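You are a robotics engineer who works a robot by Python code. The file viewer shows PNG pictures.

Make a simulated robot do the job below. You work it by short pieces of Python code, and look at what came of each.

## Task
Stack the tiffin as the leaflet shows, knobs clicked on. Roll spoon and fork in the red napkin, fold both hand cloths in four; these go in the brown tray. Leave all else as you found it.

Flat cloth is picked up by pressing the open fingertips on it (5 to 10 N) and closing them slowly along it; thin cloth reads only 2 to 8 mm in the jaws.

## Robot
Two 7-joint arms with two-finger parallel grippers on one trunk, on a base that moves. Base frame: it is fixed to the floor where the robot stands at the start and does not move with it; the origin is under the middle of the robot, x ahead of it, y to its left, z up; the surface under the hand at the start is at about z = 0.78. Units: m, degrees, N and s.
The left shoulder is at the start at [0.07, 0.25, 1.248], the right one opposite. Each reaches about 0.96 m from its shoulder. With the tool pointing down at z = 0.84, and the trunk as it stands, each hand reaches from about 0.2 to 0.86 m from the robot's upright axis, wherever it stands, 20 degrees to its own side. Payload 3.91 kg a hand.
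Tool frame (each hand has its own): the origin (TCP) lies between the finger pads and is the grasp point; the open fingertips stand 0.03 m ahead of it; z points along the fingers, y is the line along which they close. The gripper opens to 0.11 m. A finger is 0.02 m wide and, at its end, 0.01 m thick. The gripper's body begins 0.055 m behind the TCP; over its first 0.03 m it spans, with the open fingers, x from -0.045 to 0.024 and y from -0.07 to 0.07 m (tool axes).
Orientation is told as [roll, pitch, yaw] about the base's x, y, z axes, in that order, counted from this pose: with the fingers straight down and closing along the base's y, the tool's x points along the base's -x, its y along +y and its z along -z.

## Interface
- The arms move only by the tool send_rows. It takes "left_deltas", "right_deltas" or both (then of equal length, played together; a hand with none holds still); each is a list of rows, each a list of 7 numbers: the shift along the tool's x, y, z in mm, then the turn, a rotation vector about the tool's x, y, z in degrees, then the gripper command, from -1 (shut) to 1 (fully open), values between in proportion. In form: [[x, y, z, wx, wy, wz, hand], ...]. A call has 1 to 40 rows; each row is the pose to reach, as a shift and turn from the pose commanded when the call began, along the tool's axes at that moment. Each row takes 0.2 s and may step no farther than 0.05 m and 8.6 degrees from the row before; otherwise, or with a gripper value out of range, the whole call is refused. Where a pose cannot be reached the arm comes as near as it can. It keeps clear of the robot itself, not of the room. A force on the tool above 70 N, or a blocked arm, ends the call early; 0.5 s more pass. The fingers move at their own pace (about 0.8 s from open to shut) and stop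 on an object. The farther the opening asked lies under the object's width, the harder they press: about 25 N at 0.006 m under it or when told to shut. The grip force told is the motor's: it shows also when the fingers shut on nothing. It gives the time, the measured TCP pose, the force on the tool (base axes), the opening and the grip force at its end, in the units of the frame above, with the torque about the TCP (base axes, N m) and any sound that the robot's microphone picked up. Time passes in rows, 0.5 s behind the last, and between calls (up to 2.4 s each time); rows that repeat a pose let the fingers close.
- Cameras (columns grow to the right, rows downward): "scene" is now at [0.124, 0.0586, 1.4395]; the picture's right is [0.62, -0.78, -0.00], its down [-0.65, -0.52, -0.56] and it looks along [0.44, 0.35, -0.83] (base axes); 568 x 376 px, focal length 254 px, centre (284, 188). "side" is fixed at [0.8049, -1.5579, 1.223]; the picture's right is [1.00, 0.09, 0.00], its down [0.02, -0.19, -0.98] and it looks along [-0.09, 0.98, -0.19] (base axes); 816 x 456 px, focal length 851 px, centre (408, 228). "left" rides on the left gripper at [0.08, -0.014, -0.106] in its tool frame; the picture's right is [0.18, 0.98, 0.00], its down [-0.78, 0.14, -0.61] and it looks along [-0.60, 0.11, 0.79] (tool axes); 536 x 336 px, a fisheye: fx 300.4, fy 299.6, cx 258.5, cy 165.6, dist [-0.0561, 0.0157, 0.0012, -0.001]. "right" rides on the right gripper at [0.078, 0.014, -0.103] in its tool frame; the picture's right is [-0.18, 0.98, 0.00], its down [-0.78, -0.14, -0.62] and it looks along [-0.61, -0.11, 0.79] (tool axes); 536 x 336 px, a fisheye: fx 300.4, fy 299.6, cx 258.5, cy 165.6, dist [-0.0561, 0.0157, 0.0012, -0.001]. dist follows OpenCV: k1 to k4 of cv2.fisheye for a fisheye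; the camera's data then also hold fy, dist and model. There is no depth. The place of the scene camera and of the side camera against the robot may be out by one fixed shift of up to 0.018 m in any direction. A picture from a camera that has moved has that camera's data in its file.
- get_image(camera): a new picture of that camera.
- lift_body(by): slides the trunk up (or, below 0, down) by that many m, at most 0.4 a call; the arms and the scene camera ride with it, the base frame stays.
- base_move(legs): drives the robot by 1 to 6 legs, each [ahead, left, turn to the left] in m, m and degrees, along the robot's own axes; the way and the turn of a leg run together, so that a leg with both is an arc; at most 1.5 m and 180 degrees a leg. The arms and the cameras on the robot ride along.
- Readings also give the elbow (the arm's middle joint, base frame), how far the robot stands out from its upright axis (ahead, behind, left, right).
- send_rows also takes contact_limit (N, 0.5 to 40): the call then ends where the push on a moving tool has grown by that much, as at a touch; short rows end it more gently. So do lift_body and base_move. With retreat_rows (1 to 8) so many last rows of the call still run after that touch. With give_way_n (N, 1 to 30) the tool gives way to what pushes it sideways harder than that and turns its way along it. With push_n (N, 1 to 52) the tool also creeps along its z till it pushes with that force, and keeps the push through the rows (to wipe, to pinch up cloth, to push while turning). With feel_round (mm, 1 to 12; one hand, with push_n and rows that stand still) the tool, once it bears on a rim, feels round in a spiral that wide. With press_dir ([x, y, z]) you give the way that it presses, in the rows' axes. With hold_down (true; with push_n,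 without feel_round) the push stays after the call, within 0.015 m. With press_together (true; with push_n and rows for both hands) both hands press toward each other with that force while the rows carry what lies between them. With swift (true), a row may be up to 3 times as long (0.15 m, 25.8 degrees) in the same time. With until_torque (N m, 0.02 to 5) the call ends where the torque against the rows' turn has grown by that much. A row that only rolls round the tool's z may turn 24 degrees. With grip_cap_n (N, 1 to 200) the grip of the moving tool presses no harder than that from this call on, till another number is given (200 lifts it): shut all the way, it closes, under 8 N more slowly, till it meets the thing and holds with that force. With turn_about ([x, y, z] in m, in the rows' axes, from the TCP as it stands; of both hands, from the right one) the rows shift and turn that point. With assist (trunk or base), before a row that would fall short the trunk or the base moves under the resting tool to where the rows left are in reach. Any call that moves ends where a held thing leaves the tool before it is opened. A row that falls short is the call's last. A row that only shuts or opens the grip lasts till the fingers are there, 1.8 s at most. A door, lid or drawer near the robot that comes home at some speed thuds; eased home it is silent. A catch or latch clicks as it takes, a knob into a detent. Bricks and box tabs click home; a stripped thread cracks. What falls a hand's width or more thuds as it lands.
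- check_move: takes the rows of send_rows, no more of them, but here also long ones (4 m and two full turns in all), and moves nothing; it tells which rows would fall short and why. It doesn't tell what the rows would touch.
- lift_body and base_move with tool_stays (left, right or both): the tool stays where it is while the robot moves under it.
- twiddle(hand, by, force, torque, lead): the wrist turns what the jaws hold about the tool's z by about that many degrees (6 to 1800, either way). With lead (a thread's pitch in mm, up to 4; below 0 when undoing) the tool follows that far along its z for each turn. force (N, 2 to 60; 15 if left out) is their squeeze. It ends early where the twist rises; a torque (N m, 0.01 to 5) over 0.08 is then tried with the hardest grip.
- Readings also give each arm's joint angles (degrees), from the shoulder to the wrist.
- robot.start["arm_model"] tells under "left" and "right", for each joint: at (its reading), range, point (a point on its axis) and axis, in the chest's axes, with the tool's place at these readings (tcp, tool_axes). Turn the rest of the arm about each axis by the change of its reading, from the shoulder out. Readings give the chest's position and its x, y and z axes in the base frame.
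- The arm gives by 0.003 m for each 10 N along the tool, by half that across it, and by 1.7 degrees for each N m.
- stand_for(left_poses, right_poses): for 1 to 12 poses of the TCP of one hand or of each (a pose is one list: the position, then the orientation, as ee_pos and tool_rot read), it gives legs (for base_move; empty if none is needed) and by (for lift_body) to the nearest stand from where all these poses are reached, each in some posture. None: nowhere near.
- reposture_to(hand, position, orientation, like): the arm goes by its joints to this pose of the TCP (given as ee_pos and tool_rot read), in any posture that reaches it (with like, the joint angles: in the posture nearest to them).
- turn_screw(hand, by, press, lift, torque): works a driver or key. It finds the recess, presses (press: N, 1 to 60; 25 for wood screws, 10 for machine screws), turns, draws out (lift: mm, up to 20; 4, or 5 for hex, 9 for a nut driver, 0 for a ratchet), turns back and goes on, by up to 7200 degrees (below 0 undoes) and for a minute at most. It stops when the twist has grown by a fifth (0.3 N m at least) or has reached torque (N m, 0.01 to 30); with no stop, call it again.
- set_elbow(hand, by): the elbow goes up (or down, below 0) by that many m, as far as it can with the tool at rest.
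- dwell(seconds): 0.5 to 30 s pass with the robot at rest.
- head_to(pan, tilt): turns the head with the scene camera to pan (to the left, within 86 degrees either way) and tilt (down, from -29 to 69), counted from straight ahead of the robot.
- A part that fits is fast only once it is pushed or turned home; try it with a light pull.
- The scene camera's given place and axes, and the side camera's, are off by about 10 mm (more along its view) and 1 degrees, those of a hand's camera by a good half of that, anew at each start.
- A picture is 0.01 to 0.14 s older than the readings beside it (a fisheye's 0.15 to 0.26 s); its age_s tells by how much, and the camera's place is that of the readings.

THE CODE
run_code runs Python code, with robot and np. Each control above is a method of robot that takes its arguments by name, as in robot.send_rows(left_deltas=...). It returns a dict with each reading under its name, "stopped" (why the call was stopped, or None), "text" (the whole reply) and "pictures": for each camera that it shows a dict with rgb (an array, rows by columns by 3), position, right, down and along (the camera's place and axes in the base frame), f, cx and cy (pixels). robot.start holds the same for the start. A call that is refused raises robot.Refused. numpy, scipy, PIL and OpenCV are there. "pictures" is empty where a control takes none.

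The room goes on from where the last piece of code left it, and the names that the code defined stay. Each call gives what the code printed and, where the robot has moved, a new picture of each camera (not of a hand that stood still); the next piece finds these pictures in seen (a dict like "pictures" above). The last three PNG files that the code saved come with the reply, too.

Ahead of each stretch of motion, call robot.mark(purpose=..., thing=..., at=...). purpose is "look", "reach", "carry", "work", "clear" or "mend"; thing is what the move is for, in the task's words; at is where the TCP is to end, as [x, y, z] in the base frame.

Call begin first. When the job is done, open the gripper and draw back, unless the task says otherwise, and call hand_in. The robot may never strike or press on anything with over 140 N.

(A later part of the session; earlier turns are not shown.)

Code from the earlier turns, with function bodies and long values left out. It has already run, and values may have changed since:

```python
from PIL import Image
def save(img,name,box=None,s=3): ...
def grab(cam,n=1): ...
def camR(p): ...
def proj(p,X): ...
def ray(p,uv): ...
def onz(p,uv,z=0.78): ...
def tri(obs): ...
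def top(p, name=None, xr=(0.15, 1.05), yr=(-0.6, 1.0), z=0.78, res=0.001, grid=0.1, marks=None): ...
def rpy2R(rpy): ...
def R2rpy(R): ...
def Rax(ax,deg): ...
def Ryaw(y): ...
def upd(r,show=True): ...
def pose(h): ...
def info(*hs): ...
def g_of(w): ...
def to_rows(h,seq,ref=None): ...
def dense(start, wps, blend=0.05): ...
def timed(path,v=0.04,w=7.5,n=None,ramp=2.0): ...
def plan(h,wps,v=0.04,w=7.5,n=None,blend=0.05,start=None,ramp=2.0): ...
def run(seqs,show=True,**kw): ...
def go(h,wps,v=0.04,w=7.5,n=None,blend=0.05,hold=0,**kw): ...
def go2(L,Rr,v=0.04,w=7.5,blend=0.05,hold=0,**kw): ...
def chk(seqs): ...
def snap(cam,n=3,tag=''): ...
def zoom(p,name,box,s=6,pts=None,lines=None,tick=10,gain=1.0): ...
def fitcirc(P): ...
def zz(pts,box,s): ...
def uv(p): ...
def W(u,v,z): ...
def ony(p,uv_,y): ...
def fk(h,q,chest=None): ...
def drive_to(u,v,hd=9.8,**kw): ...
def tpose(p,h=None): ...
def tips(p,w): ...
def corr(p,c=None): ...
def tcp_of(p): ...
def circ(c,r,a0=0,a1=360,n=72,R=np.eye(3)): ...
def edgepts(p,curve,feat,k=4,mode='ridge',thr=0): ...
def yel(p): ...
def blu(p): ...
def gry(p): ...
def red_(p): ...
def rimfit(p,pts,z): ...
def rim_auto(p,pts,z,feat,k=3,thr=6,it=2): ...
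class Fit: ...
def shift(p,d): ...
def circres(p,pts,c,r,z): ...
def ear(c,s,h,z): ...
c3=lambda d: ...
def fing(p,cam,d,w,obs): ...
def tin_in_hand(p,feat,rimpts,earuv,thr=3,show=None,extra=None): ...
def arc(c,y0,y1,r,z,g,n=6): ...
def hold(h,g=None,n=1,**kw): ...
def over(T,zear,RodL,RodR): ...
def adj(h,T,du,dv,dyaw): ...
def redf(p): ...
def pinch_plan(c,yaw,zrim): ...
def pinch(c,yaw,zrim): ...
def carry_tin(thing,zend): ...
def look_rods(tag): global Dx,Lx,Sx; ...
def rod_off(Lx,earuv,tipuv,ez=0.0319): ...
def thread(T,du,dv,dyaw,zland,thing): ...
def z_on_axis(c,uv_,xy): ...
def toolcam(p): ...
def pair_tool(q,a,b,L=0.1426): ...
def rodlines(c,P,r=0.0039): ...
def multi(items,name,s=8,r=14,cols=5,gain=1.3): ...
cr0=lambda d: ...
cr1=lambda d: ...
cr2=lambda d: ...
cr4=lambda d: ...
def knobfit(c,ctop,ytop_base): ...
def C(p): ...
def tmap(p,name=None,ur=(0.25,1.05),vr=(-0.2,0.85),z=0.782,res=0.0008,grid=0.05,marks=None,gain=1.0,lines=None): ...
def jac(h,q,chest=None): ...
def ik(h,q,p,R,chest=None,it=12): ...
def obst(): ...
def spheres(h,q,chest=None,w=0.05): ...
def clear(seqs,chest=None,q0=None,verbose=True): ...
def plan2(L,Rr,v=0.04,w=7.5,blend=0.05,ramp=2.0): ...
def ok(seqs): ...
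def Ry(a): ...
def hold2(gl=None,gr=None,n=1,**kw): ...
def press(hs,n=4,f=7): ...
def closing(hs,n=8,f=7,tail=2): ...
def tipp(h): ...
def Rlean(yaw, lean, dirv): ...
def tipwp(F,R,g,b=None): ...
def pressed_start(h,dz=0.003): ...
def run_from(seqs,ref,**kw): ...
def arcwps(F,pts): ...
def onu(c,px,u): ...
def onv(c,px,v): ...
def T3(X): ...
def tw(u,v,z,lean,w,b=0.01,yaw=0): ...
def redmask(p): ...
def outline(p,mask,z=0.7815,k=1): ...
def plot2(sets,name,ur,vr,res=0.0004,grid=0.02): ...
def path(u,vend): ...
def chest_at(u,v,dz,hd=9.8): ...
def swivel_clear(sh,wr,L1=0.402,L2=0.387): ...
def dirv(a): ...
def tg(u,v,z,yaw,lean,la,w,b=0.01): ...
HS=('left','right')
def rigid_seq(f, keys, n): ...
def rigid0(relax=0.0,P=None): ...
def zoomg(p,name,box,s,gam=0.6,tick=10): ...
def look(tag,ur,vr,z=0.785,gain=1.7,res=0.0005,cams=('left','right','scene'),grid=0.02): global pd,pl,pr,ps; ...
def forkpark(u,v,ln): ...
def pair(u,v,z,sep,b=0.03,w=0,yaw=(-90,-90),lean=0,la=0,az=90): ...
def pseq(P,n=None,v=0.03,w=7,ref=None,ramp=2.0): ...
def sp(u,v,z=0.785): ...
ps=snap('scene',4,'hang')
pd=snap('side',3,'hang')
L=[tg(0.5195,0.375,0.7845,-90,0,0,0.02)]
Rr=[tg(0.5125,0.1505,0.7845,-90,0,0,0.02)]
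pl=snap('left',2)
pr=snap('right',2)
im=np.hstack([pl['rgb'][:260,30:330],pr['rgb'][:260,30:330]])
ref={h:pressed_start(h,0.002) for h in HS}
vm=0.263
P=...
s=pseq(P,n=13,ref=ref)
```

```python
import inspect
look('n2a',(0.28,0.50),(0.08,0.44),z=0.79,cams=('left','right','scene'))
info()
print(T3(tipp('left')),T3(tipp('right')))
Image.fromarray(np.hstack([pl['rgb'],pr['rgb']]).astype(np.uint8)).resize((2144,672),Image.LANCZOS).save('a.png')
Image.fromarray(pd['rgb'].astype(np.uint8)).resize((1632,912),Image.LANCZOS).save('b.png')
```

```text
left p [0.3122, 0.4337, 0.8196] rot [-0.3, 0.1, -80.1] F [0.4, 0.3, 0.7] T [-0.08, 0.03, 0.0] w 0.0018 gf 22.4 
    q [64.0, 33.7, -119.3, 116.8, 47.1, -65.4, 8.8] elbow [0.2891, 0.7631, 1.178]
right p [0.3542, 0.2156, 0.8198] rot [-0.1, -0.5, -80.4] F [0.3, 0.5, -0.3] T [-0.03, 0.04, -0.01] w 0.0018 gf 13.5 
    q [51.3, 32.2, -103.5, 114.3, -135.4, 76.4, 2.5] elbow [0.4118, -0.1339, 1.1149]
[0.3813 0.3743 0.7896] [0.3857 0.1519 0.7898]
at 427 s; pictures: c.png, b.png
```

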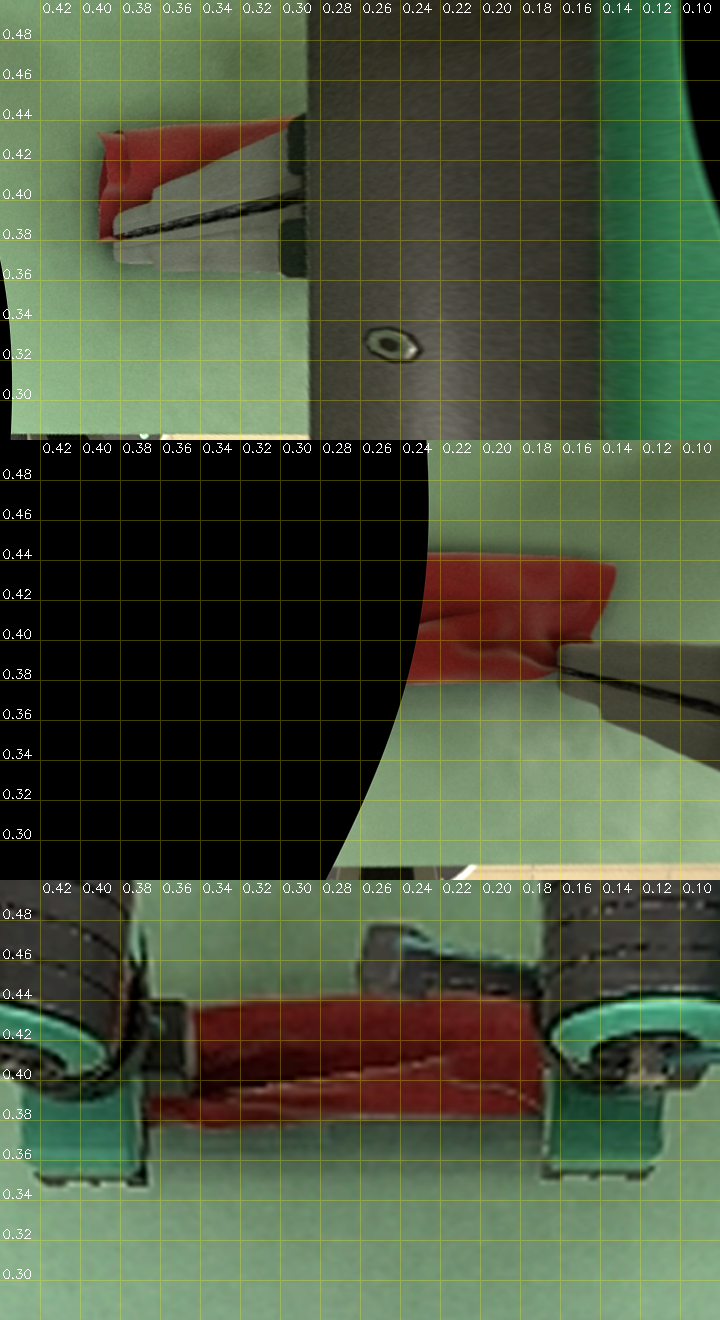

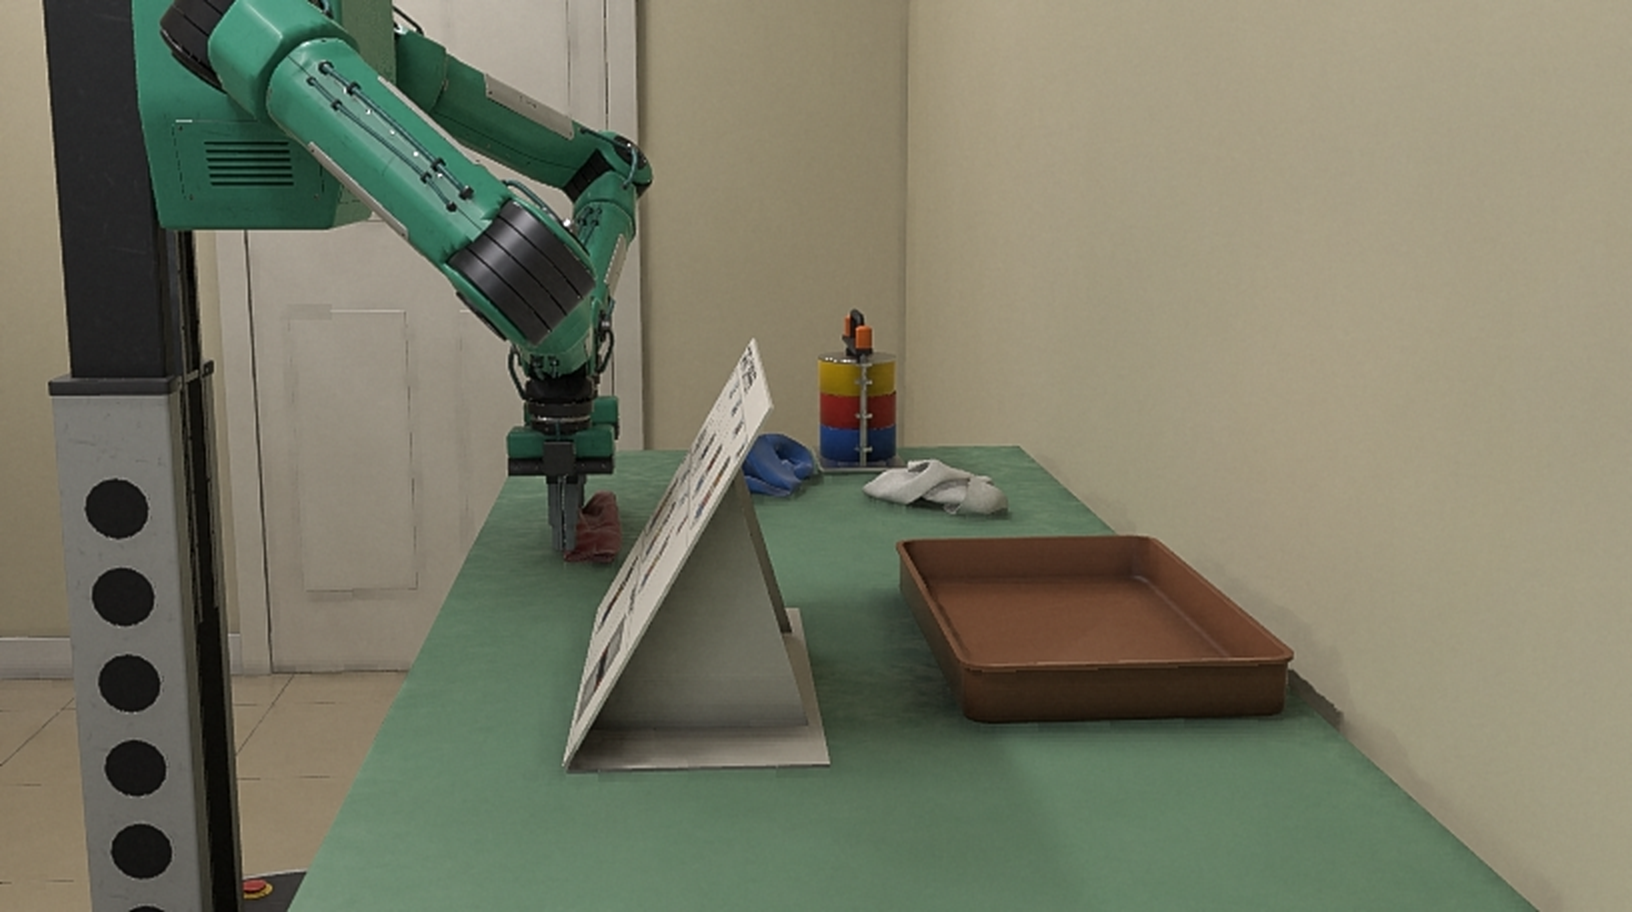

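```python
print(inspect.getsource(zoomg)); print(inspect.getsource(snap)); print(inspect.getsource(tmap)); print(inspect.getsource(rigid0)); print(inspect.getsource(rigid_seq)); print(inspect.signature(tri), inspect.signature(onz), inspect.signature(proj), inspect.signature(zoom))
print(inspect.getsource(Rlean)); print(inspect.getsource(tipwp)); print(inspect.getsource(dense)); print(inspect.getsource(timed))
zoomg(pl,'a.png',(150,60,380,260),5,0.7)
zoomg(pr,'b.png',(150,20,380,240),5,0.7)
zoomg(pd,'c.png',(255,220,335,300),10,0.7)
```

```text
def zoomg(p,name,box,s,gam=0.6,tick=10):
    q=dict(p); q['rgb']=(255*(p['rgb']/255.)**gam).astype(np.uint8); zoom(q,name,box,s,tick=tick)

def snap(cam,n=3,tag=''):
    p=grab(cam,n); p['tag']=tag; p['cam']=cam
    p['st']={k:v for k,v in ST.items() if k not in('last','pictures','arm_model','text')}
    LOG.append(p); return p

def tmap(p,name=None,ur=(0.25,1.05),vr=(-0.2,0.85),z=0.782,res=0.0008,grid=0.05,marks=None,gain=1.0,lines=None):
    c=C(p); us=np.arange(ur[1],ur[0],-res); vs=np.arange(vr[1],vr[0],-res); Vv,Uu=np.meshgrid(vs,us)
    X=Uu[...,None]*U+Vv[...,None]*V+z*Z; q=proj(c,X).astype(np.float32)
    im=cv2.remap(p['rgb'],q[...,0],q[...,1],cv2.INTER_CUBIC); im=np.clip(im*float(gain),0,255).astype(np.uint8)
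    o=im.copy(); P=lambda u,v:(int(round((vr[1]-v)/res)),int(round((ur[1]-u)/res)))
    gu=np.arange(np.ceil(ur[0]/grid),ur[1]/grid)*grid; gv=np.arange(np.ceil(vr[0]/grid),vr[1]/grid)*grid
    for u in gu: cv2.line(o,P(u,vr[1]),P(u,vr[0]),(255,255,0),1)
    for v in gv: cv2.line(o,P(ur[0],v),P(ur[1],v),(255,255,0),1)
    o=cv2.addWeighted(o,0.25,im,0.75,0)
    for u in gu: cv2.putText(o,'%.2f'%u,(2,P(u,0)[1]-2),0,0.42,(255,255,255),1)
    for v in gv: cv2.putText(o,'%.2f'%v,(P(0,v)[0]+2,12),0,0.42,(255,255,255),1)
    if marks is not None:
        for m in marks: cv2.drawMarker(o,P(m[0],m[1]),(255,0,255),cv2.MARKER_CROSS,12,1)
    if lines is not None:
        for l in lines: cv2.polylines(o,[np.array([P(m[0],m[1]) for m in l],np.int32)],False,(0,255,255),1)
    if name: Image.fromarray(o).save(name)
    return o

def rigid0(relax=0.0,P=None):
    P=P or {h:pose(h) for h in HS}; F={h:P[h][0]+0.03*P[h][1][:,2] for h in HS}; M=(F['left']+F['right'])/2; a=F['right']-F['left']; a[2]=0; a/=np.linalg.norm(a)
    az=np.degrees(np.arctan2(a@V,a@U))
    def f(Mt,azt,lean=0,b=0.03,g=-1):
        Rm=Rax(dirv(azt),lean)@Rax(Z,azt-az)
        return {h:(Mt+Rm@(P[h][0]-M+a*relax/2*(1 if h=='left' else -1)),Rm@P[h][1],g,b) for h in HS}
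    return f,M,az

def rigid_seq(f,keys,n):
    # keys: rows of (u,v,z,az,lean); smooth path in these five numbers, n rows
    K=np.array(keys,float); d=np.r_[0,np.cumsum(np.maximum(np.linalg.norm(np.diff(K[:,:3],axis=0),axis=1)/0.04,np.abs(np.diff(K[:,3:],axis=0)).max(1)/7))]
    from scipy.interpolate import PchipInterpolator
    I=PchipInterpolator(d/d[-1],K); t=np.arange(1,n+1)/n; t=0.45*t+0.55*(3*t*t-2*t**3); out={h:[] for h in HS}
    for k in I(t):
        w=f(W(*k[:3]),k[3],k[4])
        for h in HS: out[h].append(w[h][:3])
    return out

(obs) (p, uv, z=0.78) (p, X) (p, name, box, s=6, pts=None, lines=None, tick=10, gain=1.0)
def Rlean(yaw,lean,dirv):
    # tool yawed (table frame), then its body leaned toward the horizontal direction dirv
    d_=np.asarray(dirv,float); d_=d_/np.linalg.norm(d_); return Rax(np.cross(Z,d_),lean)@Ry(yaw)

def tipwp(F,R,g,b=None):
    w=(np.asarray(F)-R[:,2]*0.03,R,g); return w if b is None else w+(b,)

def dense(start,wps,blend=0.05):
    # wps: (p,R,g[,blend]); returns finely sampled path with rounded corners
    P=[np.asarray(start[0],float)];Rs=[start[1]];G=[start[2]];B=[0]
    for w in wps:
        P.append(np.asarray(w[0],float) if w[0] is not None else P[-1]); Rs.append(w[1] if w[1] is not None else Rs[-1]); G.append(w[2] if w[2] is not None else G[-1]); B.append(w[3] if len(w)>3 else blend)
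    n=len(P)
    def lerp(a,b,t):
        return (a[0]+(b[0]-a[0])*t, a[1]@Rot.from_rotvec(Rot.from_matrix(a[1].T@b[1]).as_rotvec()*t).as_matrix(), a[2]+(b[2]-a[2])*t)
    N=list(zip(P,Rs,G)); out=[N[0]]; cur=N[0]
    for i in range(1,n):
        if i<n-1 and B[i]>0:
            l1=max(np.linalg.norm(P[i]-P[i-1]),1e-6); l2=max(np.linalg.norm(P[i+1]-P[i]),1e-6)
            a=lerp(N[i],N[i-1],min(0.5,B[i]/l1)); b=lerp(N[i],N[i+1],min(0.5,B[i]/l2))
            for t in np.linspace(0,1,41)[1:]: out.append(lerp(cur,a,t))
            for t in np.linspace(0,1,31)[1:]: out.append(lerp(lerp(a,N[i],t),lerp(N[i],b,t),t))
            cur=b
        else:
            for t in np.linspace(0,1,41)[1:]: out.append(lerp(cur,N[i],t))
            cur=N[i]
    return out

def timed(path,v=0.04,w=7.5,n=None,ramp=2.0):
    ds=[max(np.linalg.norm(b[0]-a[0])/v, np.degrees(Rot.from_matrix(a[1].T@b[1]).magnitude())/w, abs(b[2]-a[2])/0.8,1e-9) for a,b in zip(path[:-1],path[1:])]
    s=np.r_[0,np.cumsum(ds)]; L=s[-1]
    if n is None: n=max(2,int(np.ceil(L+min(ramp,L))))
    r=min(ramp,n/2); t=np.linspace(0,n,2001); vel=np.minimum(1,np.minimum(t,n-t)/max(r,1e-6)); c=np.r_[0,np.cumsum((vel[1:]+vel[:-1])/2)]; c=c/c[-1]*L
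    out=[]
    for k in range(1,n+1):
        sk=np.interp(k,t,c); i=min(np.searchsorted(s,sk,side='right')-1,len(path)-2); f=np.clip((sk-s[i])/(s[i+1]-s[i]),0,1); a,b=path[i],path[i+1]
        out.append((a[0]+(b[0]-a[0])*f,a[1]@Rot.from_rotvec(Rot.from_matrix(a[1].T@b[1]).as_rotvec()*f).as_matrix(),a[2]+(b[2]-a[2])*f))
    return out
at 427 s; pictures: a.png, b.png, c.png
```

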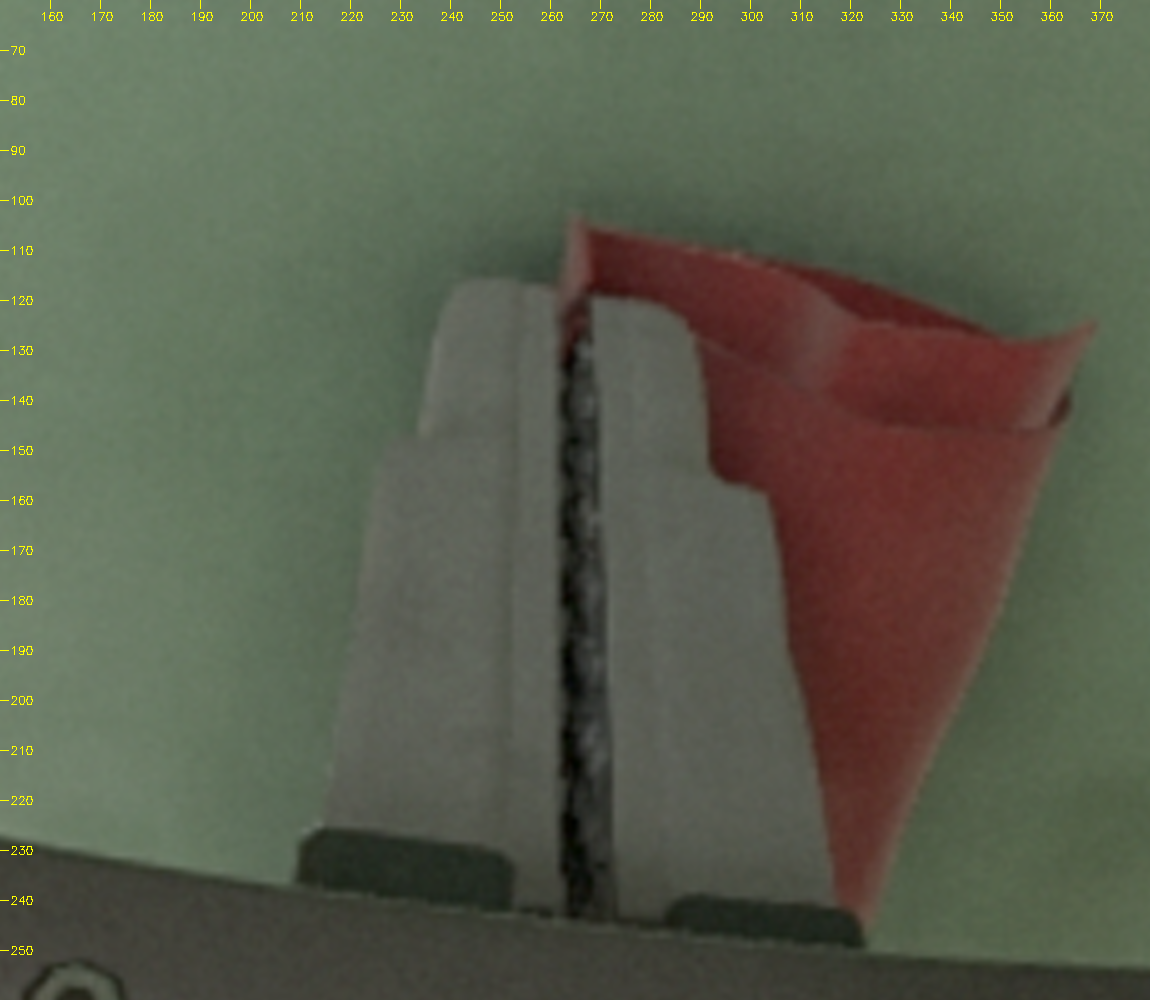

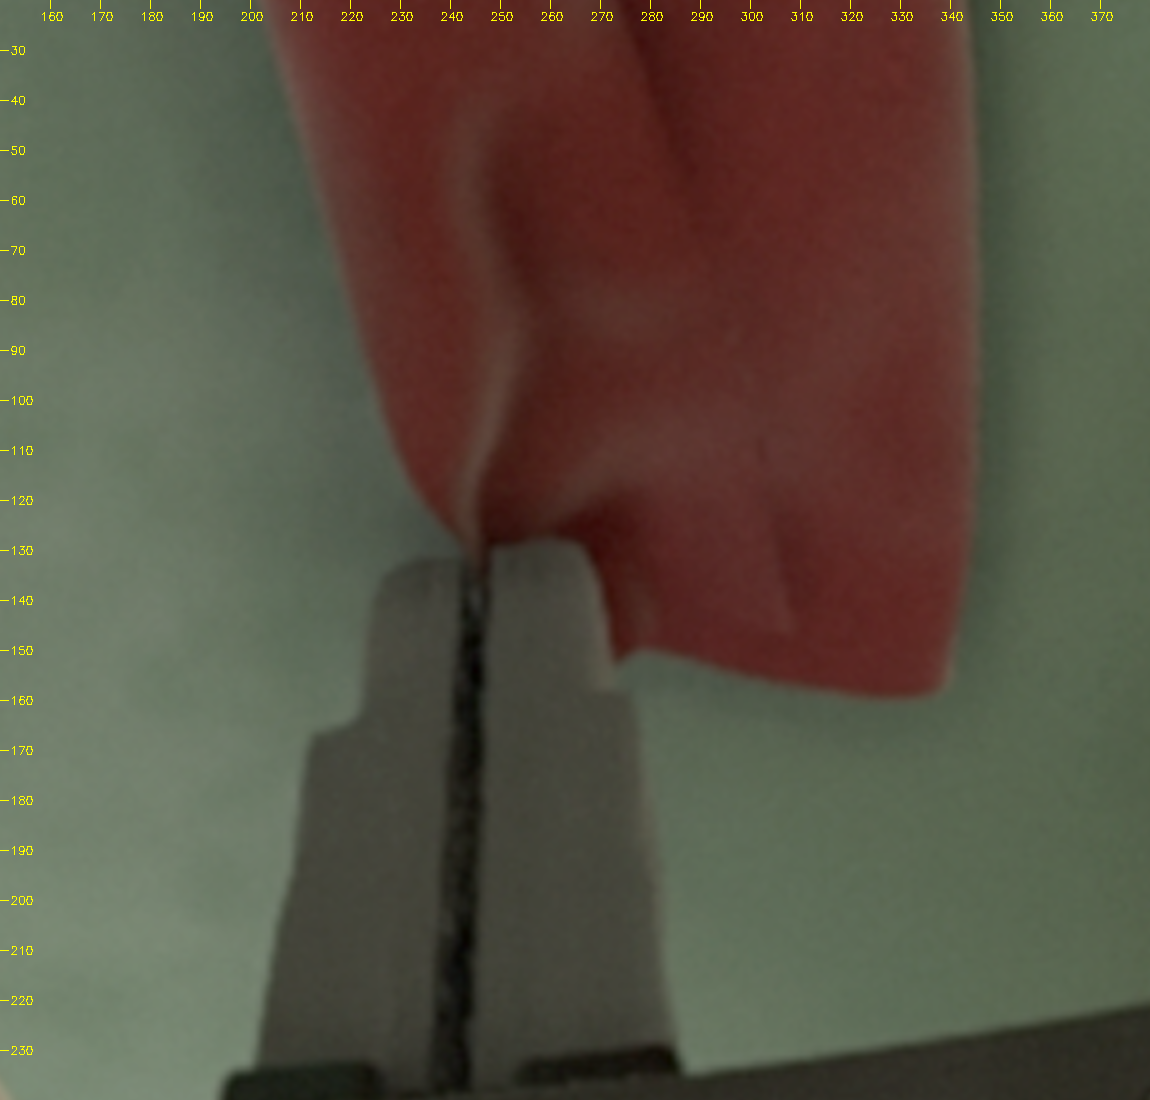

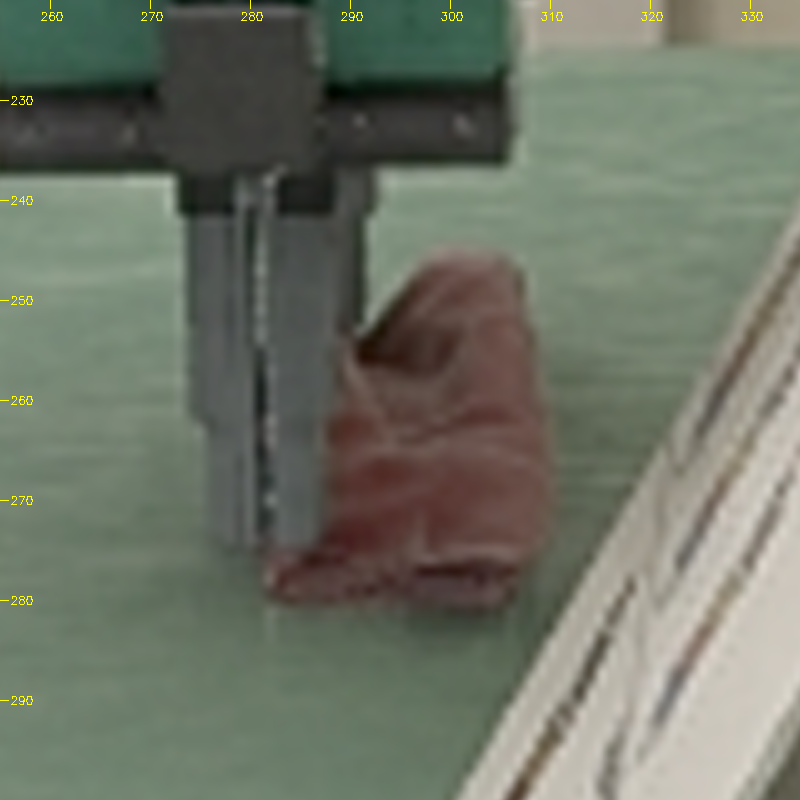

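```python
robot.mark(purpose='work',thing='red napkin',at=W(0.31,0.263,0.814).tolist())
P=[pair(0.376,0.263,0.7845,0.2215,b=0.003,w=0)]
s1=pseq(P,n=2)
ref={h:s1[h][-1] for h in HS}
P2=[pair(0.372,0.263,0.784,0.2215,b=0.002,w=0.016)]
s2=pseq(P2,n=2,ref=ref)
ref={h:s2[h][-1] for h in HS}
P3=[pair(0.305,0.263,0.784,0.2215,b=0.008,w=0.016),pair(0.305,0.263,0.85,0.24,b=0.0,w=0.03)]
s3=pseq(P3,v=0.016,ref=ref)
S={h:s1[h]+s2[h]+s3[h] for h in HS}
print(len(S['left']))
if ok(S):
    r=run(S)
    look('n2b',(0.28,0.50),(0.08,0.44),z=0.785,cams=('left','right','scene'))
    zoomg(pd,'a.png',(235,200,335,300),10,0.7)
```

```text
15
clear {('left', 'table'): (0.08, 5), ('right', 'table'): (0.081, 8), 'arms': (0.072, 8, (19, 17))} ik err 0.0002 {'left': array([  64.,   37., -120.,  133.,   41.,  -75.,   18.]), 'right': array([  50.,   35., -105.,  130., -140.,   86.,   12.])}
every row is in reach
t 430.6 stopped: None
   > left joints allow a turn about the tool's z of: [210.0, -250.0]
   > right joints allow a turn about the tool's z of: [200.0, -220.0]
left p [0.2355, 0.4292, 0.8804] rot [0.1, -0.1, -80.0] F [0.5, 0.2, 0.4] T [-0.02, 0.06, -0.01] w 0.0298 gf 0.2 
    q [63.2, 37.3, -119.9, 133.0, 41.0, -75.3, 18.6] elbow [0.272, 0.7812, 1.1801]
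right p [0.277, 0.1919, 0.8798] rot [0.2, 0.2, -80.0] F [0.4, 0.5, -0.2] T [-0.04, 0.05, -0.02] w 0.0296 gf 0.0 
    q [49.7, 35.3, -105.0, 130.8, -140.5, 85.4, 12.1] elbow [0.4001, -0.1549, 1.1152]
at 431 s; pictures: scene, right, left, side, c.png, a.png
```

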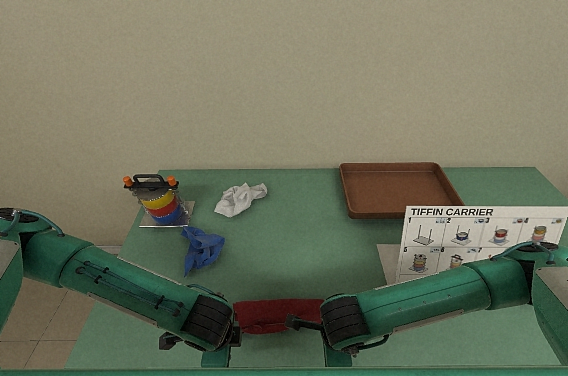

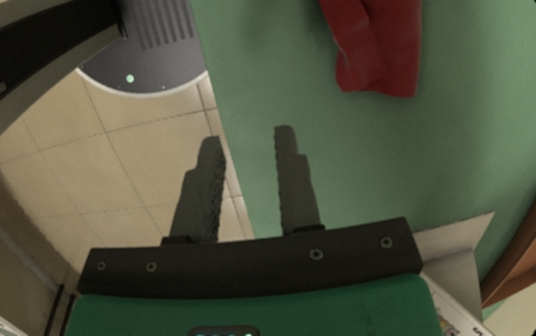

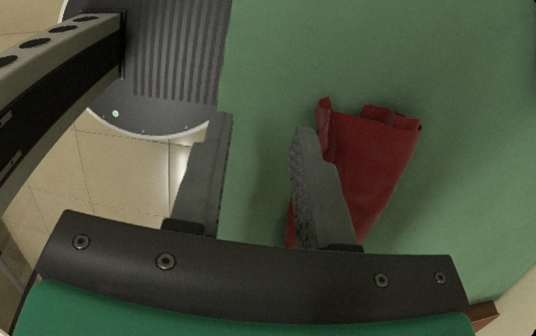

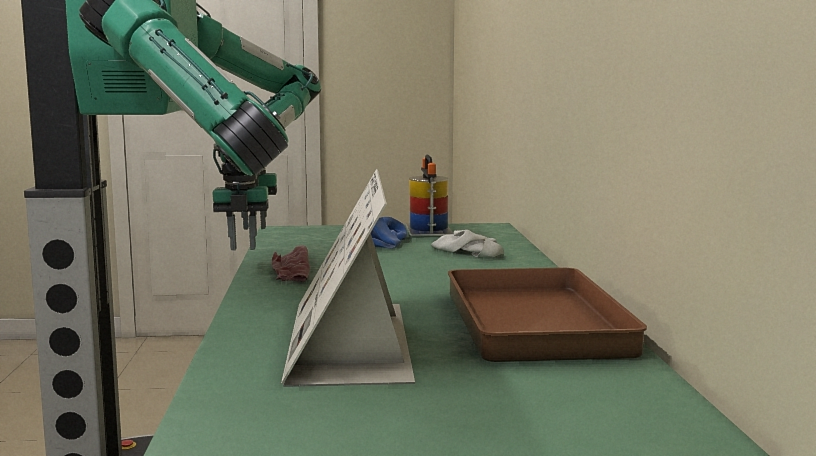

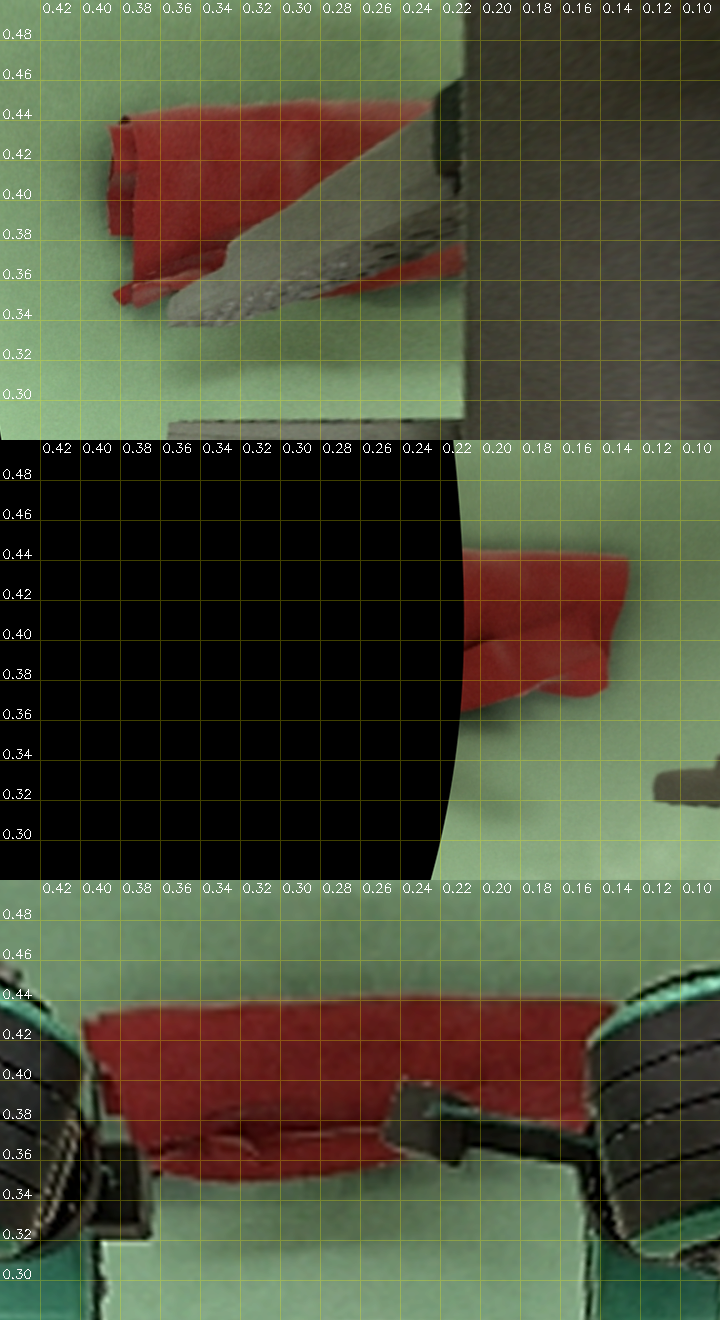

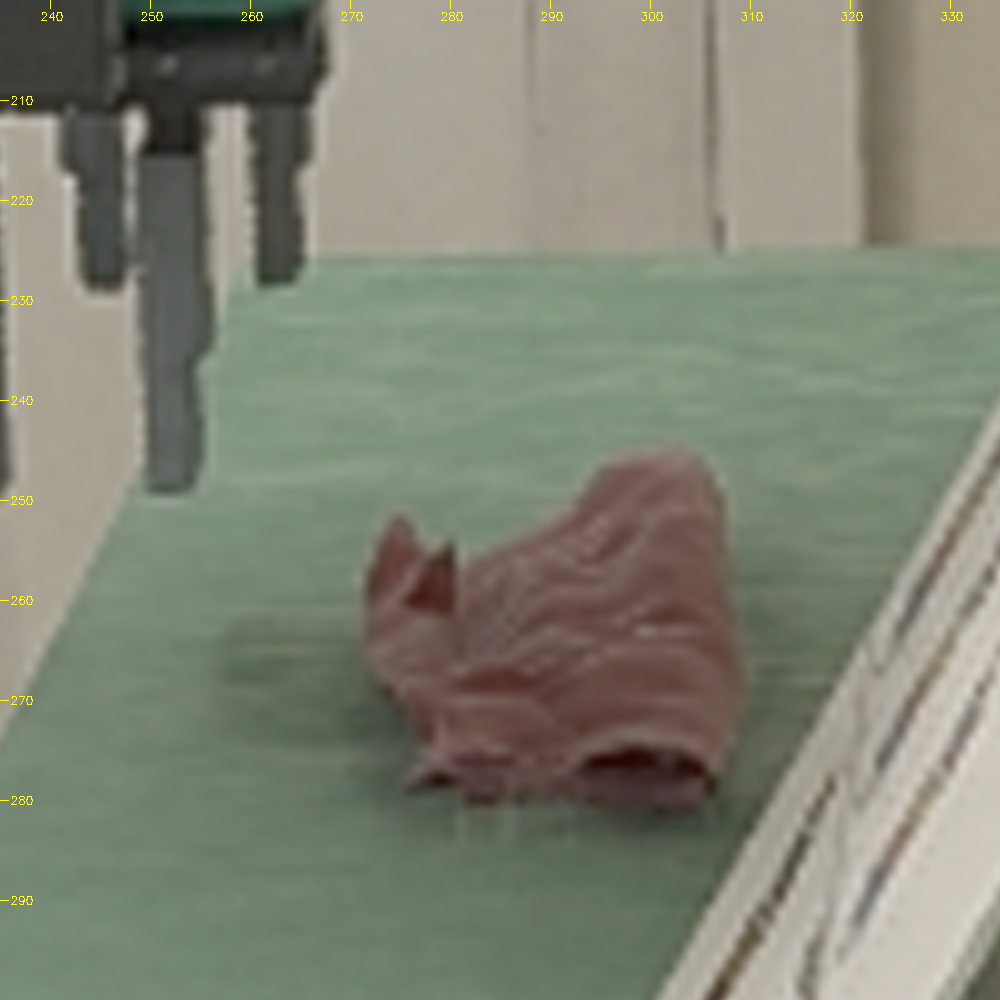

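```python
zoomg(pl,'a.png',(270,80,440,260),6,0.55)
zoomg(pr,'b.png',(300,0,440,115),8,0.55)
zoomg(ps,'c.png',(220,285,340,345),10,0.55)
```

```text
at 431 s; pictures: a.png, b.png, c.png
```

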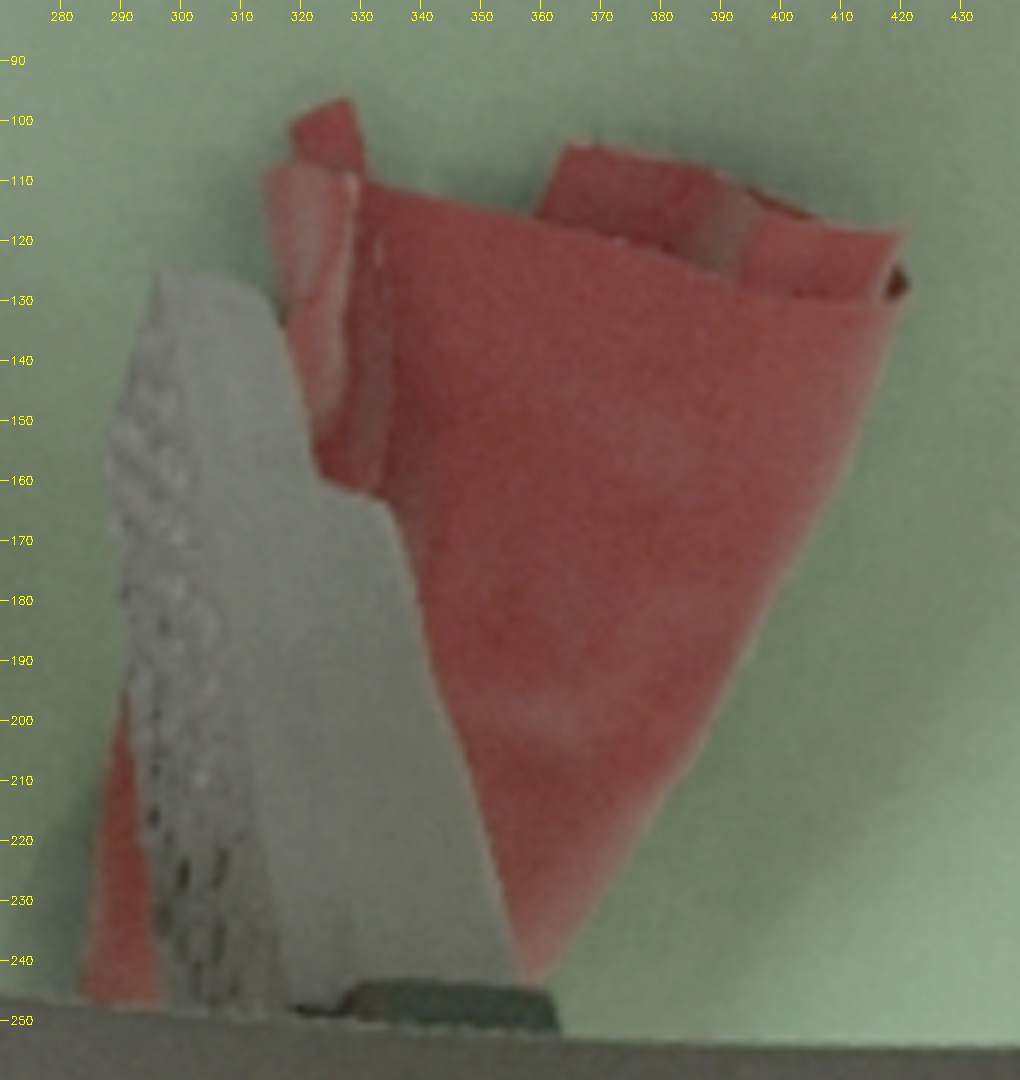

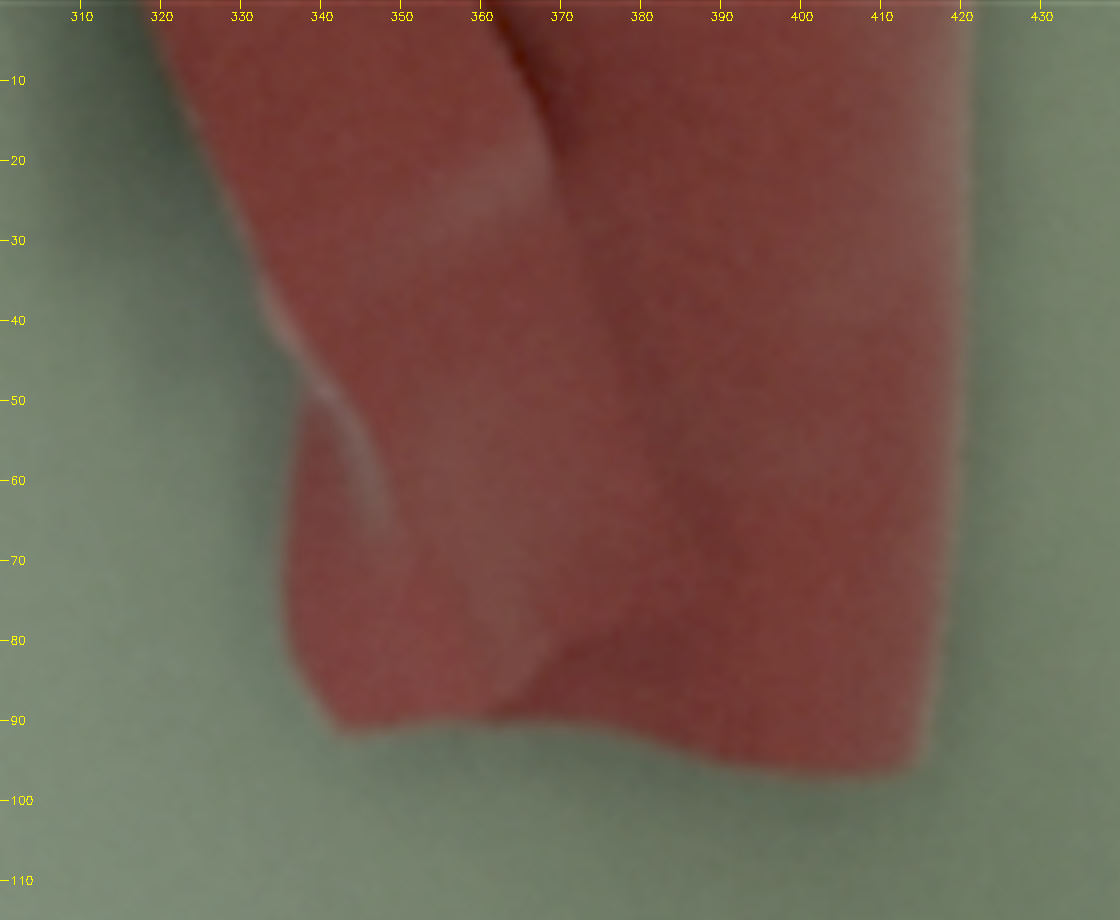

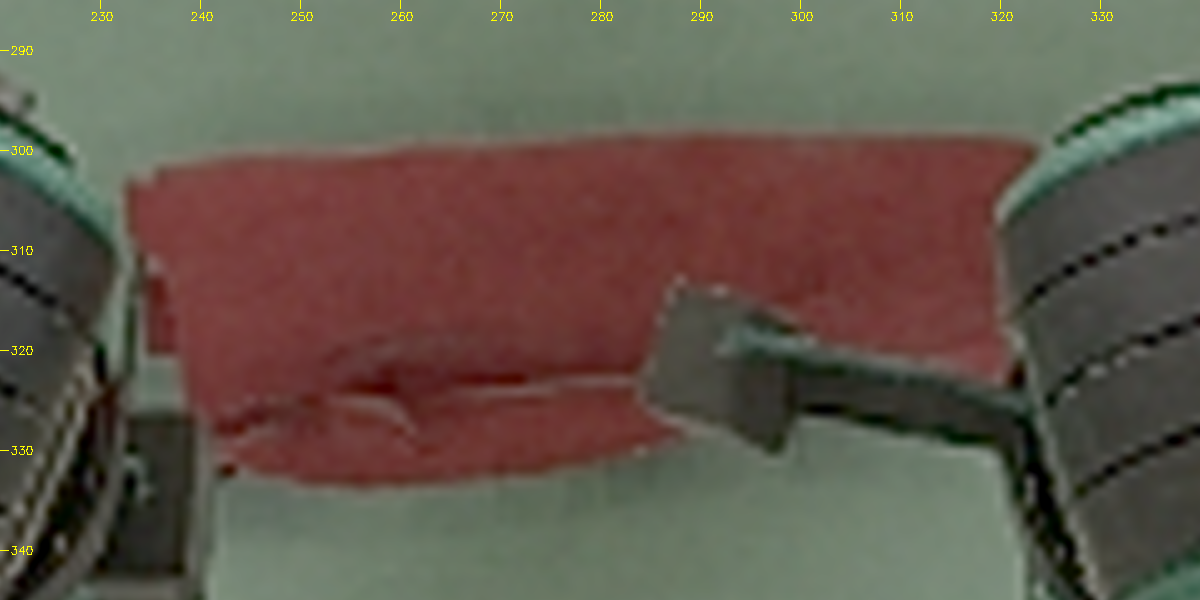

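```python
robot.mark(purpose='reach',thing='napkin roll',at=W(0.411,0.26,0.838).tolist())
L=[tg(0.410,0.379,0.835,-90,0,0,0.072,0.02),tg(0.410,0.379,0.806,-90,0,0,0.072)]
Rr=[tg(0.413,0.140,0.835,-90,0,0,0.072,0.02),tg(0.413,0.140,0.806,-90,0,0,0.072)]
S=plan2(L,Rr,v=0.03)
if ok(S):
    r=run(S)
    look('n2c',(0.32,0.50),(0.08,0.44),z=0.785,cams=('left','right','scene'))
    zoomg(pl,'a.png',(150,60,400,260),5,0.6)
    zoomg(pr,'b.png',(130,0,380,220),5,0.6)
```

```text
clear {'arms': (0.089, 6, (19, 17))} ik err 0.0002 {'left': array([  66.,   35., -117.,  116.,   51.,  -65.,    4.]), 'right': array([  54.,   34., -101.,  114., -132.,   76.,   -2.])}
every row is in reach
t 432.4 stopped: None
   > left joints allow a turn about the tool's z of: [190.0, -250.0]
   > right joints allow a turn about the tool's z of: [210.0, -200.0]
left p [0.3393, 0.4425, 0.8354] rot [-0.2, 0.0, -80.1] F [0.3, 0.3, 0.6] T [-0.04, 0.03, 0.0] w 0.0708 gf 0.0 
    q [66.1, 35.0, -117.0, 115.8, 51.2, -65.4, 4.5] elbow [0.29, 0.771, 1.192]
right p [0.3824, 0.2083, 0.8351] rot [-0.1, 0.0, -80.0] F [0.4, 0.5, 0.0] T [-0.05, 0.05, -0.01] w 0.0704 gf 0.1 
    q [53.6, 34.4, -101.7, 114.1, -132.1, 75.6, -1.5] elbow [0.4169, -0.146, 1.1309]
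at 432 s; pictures: scene, right, left, side, c.png, a.png, b.png
```

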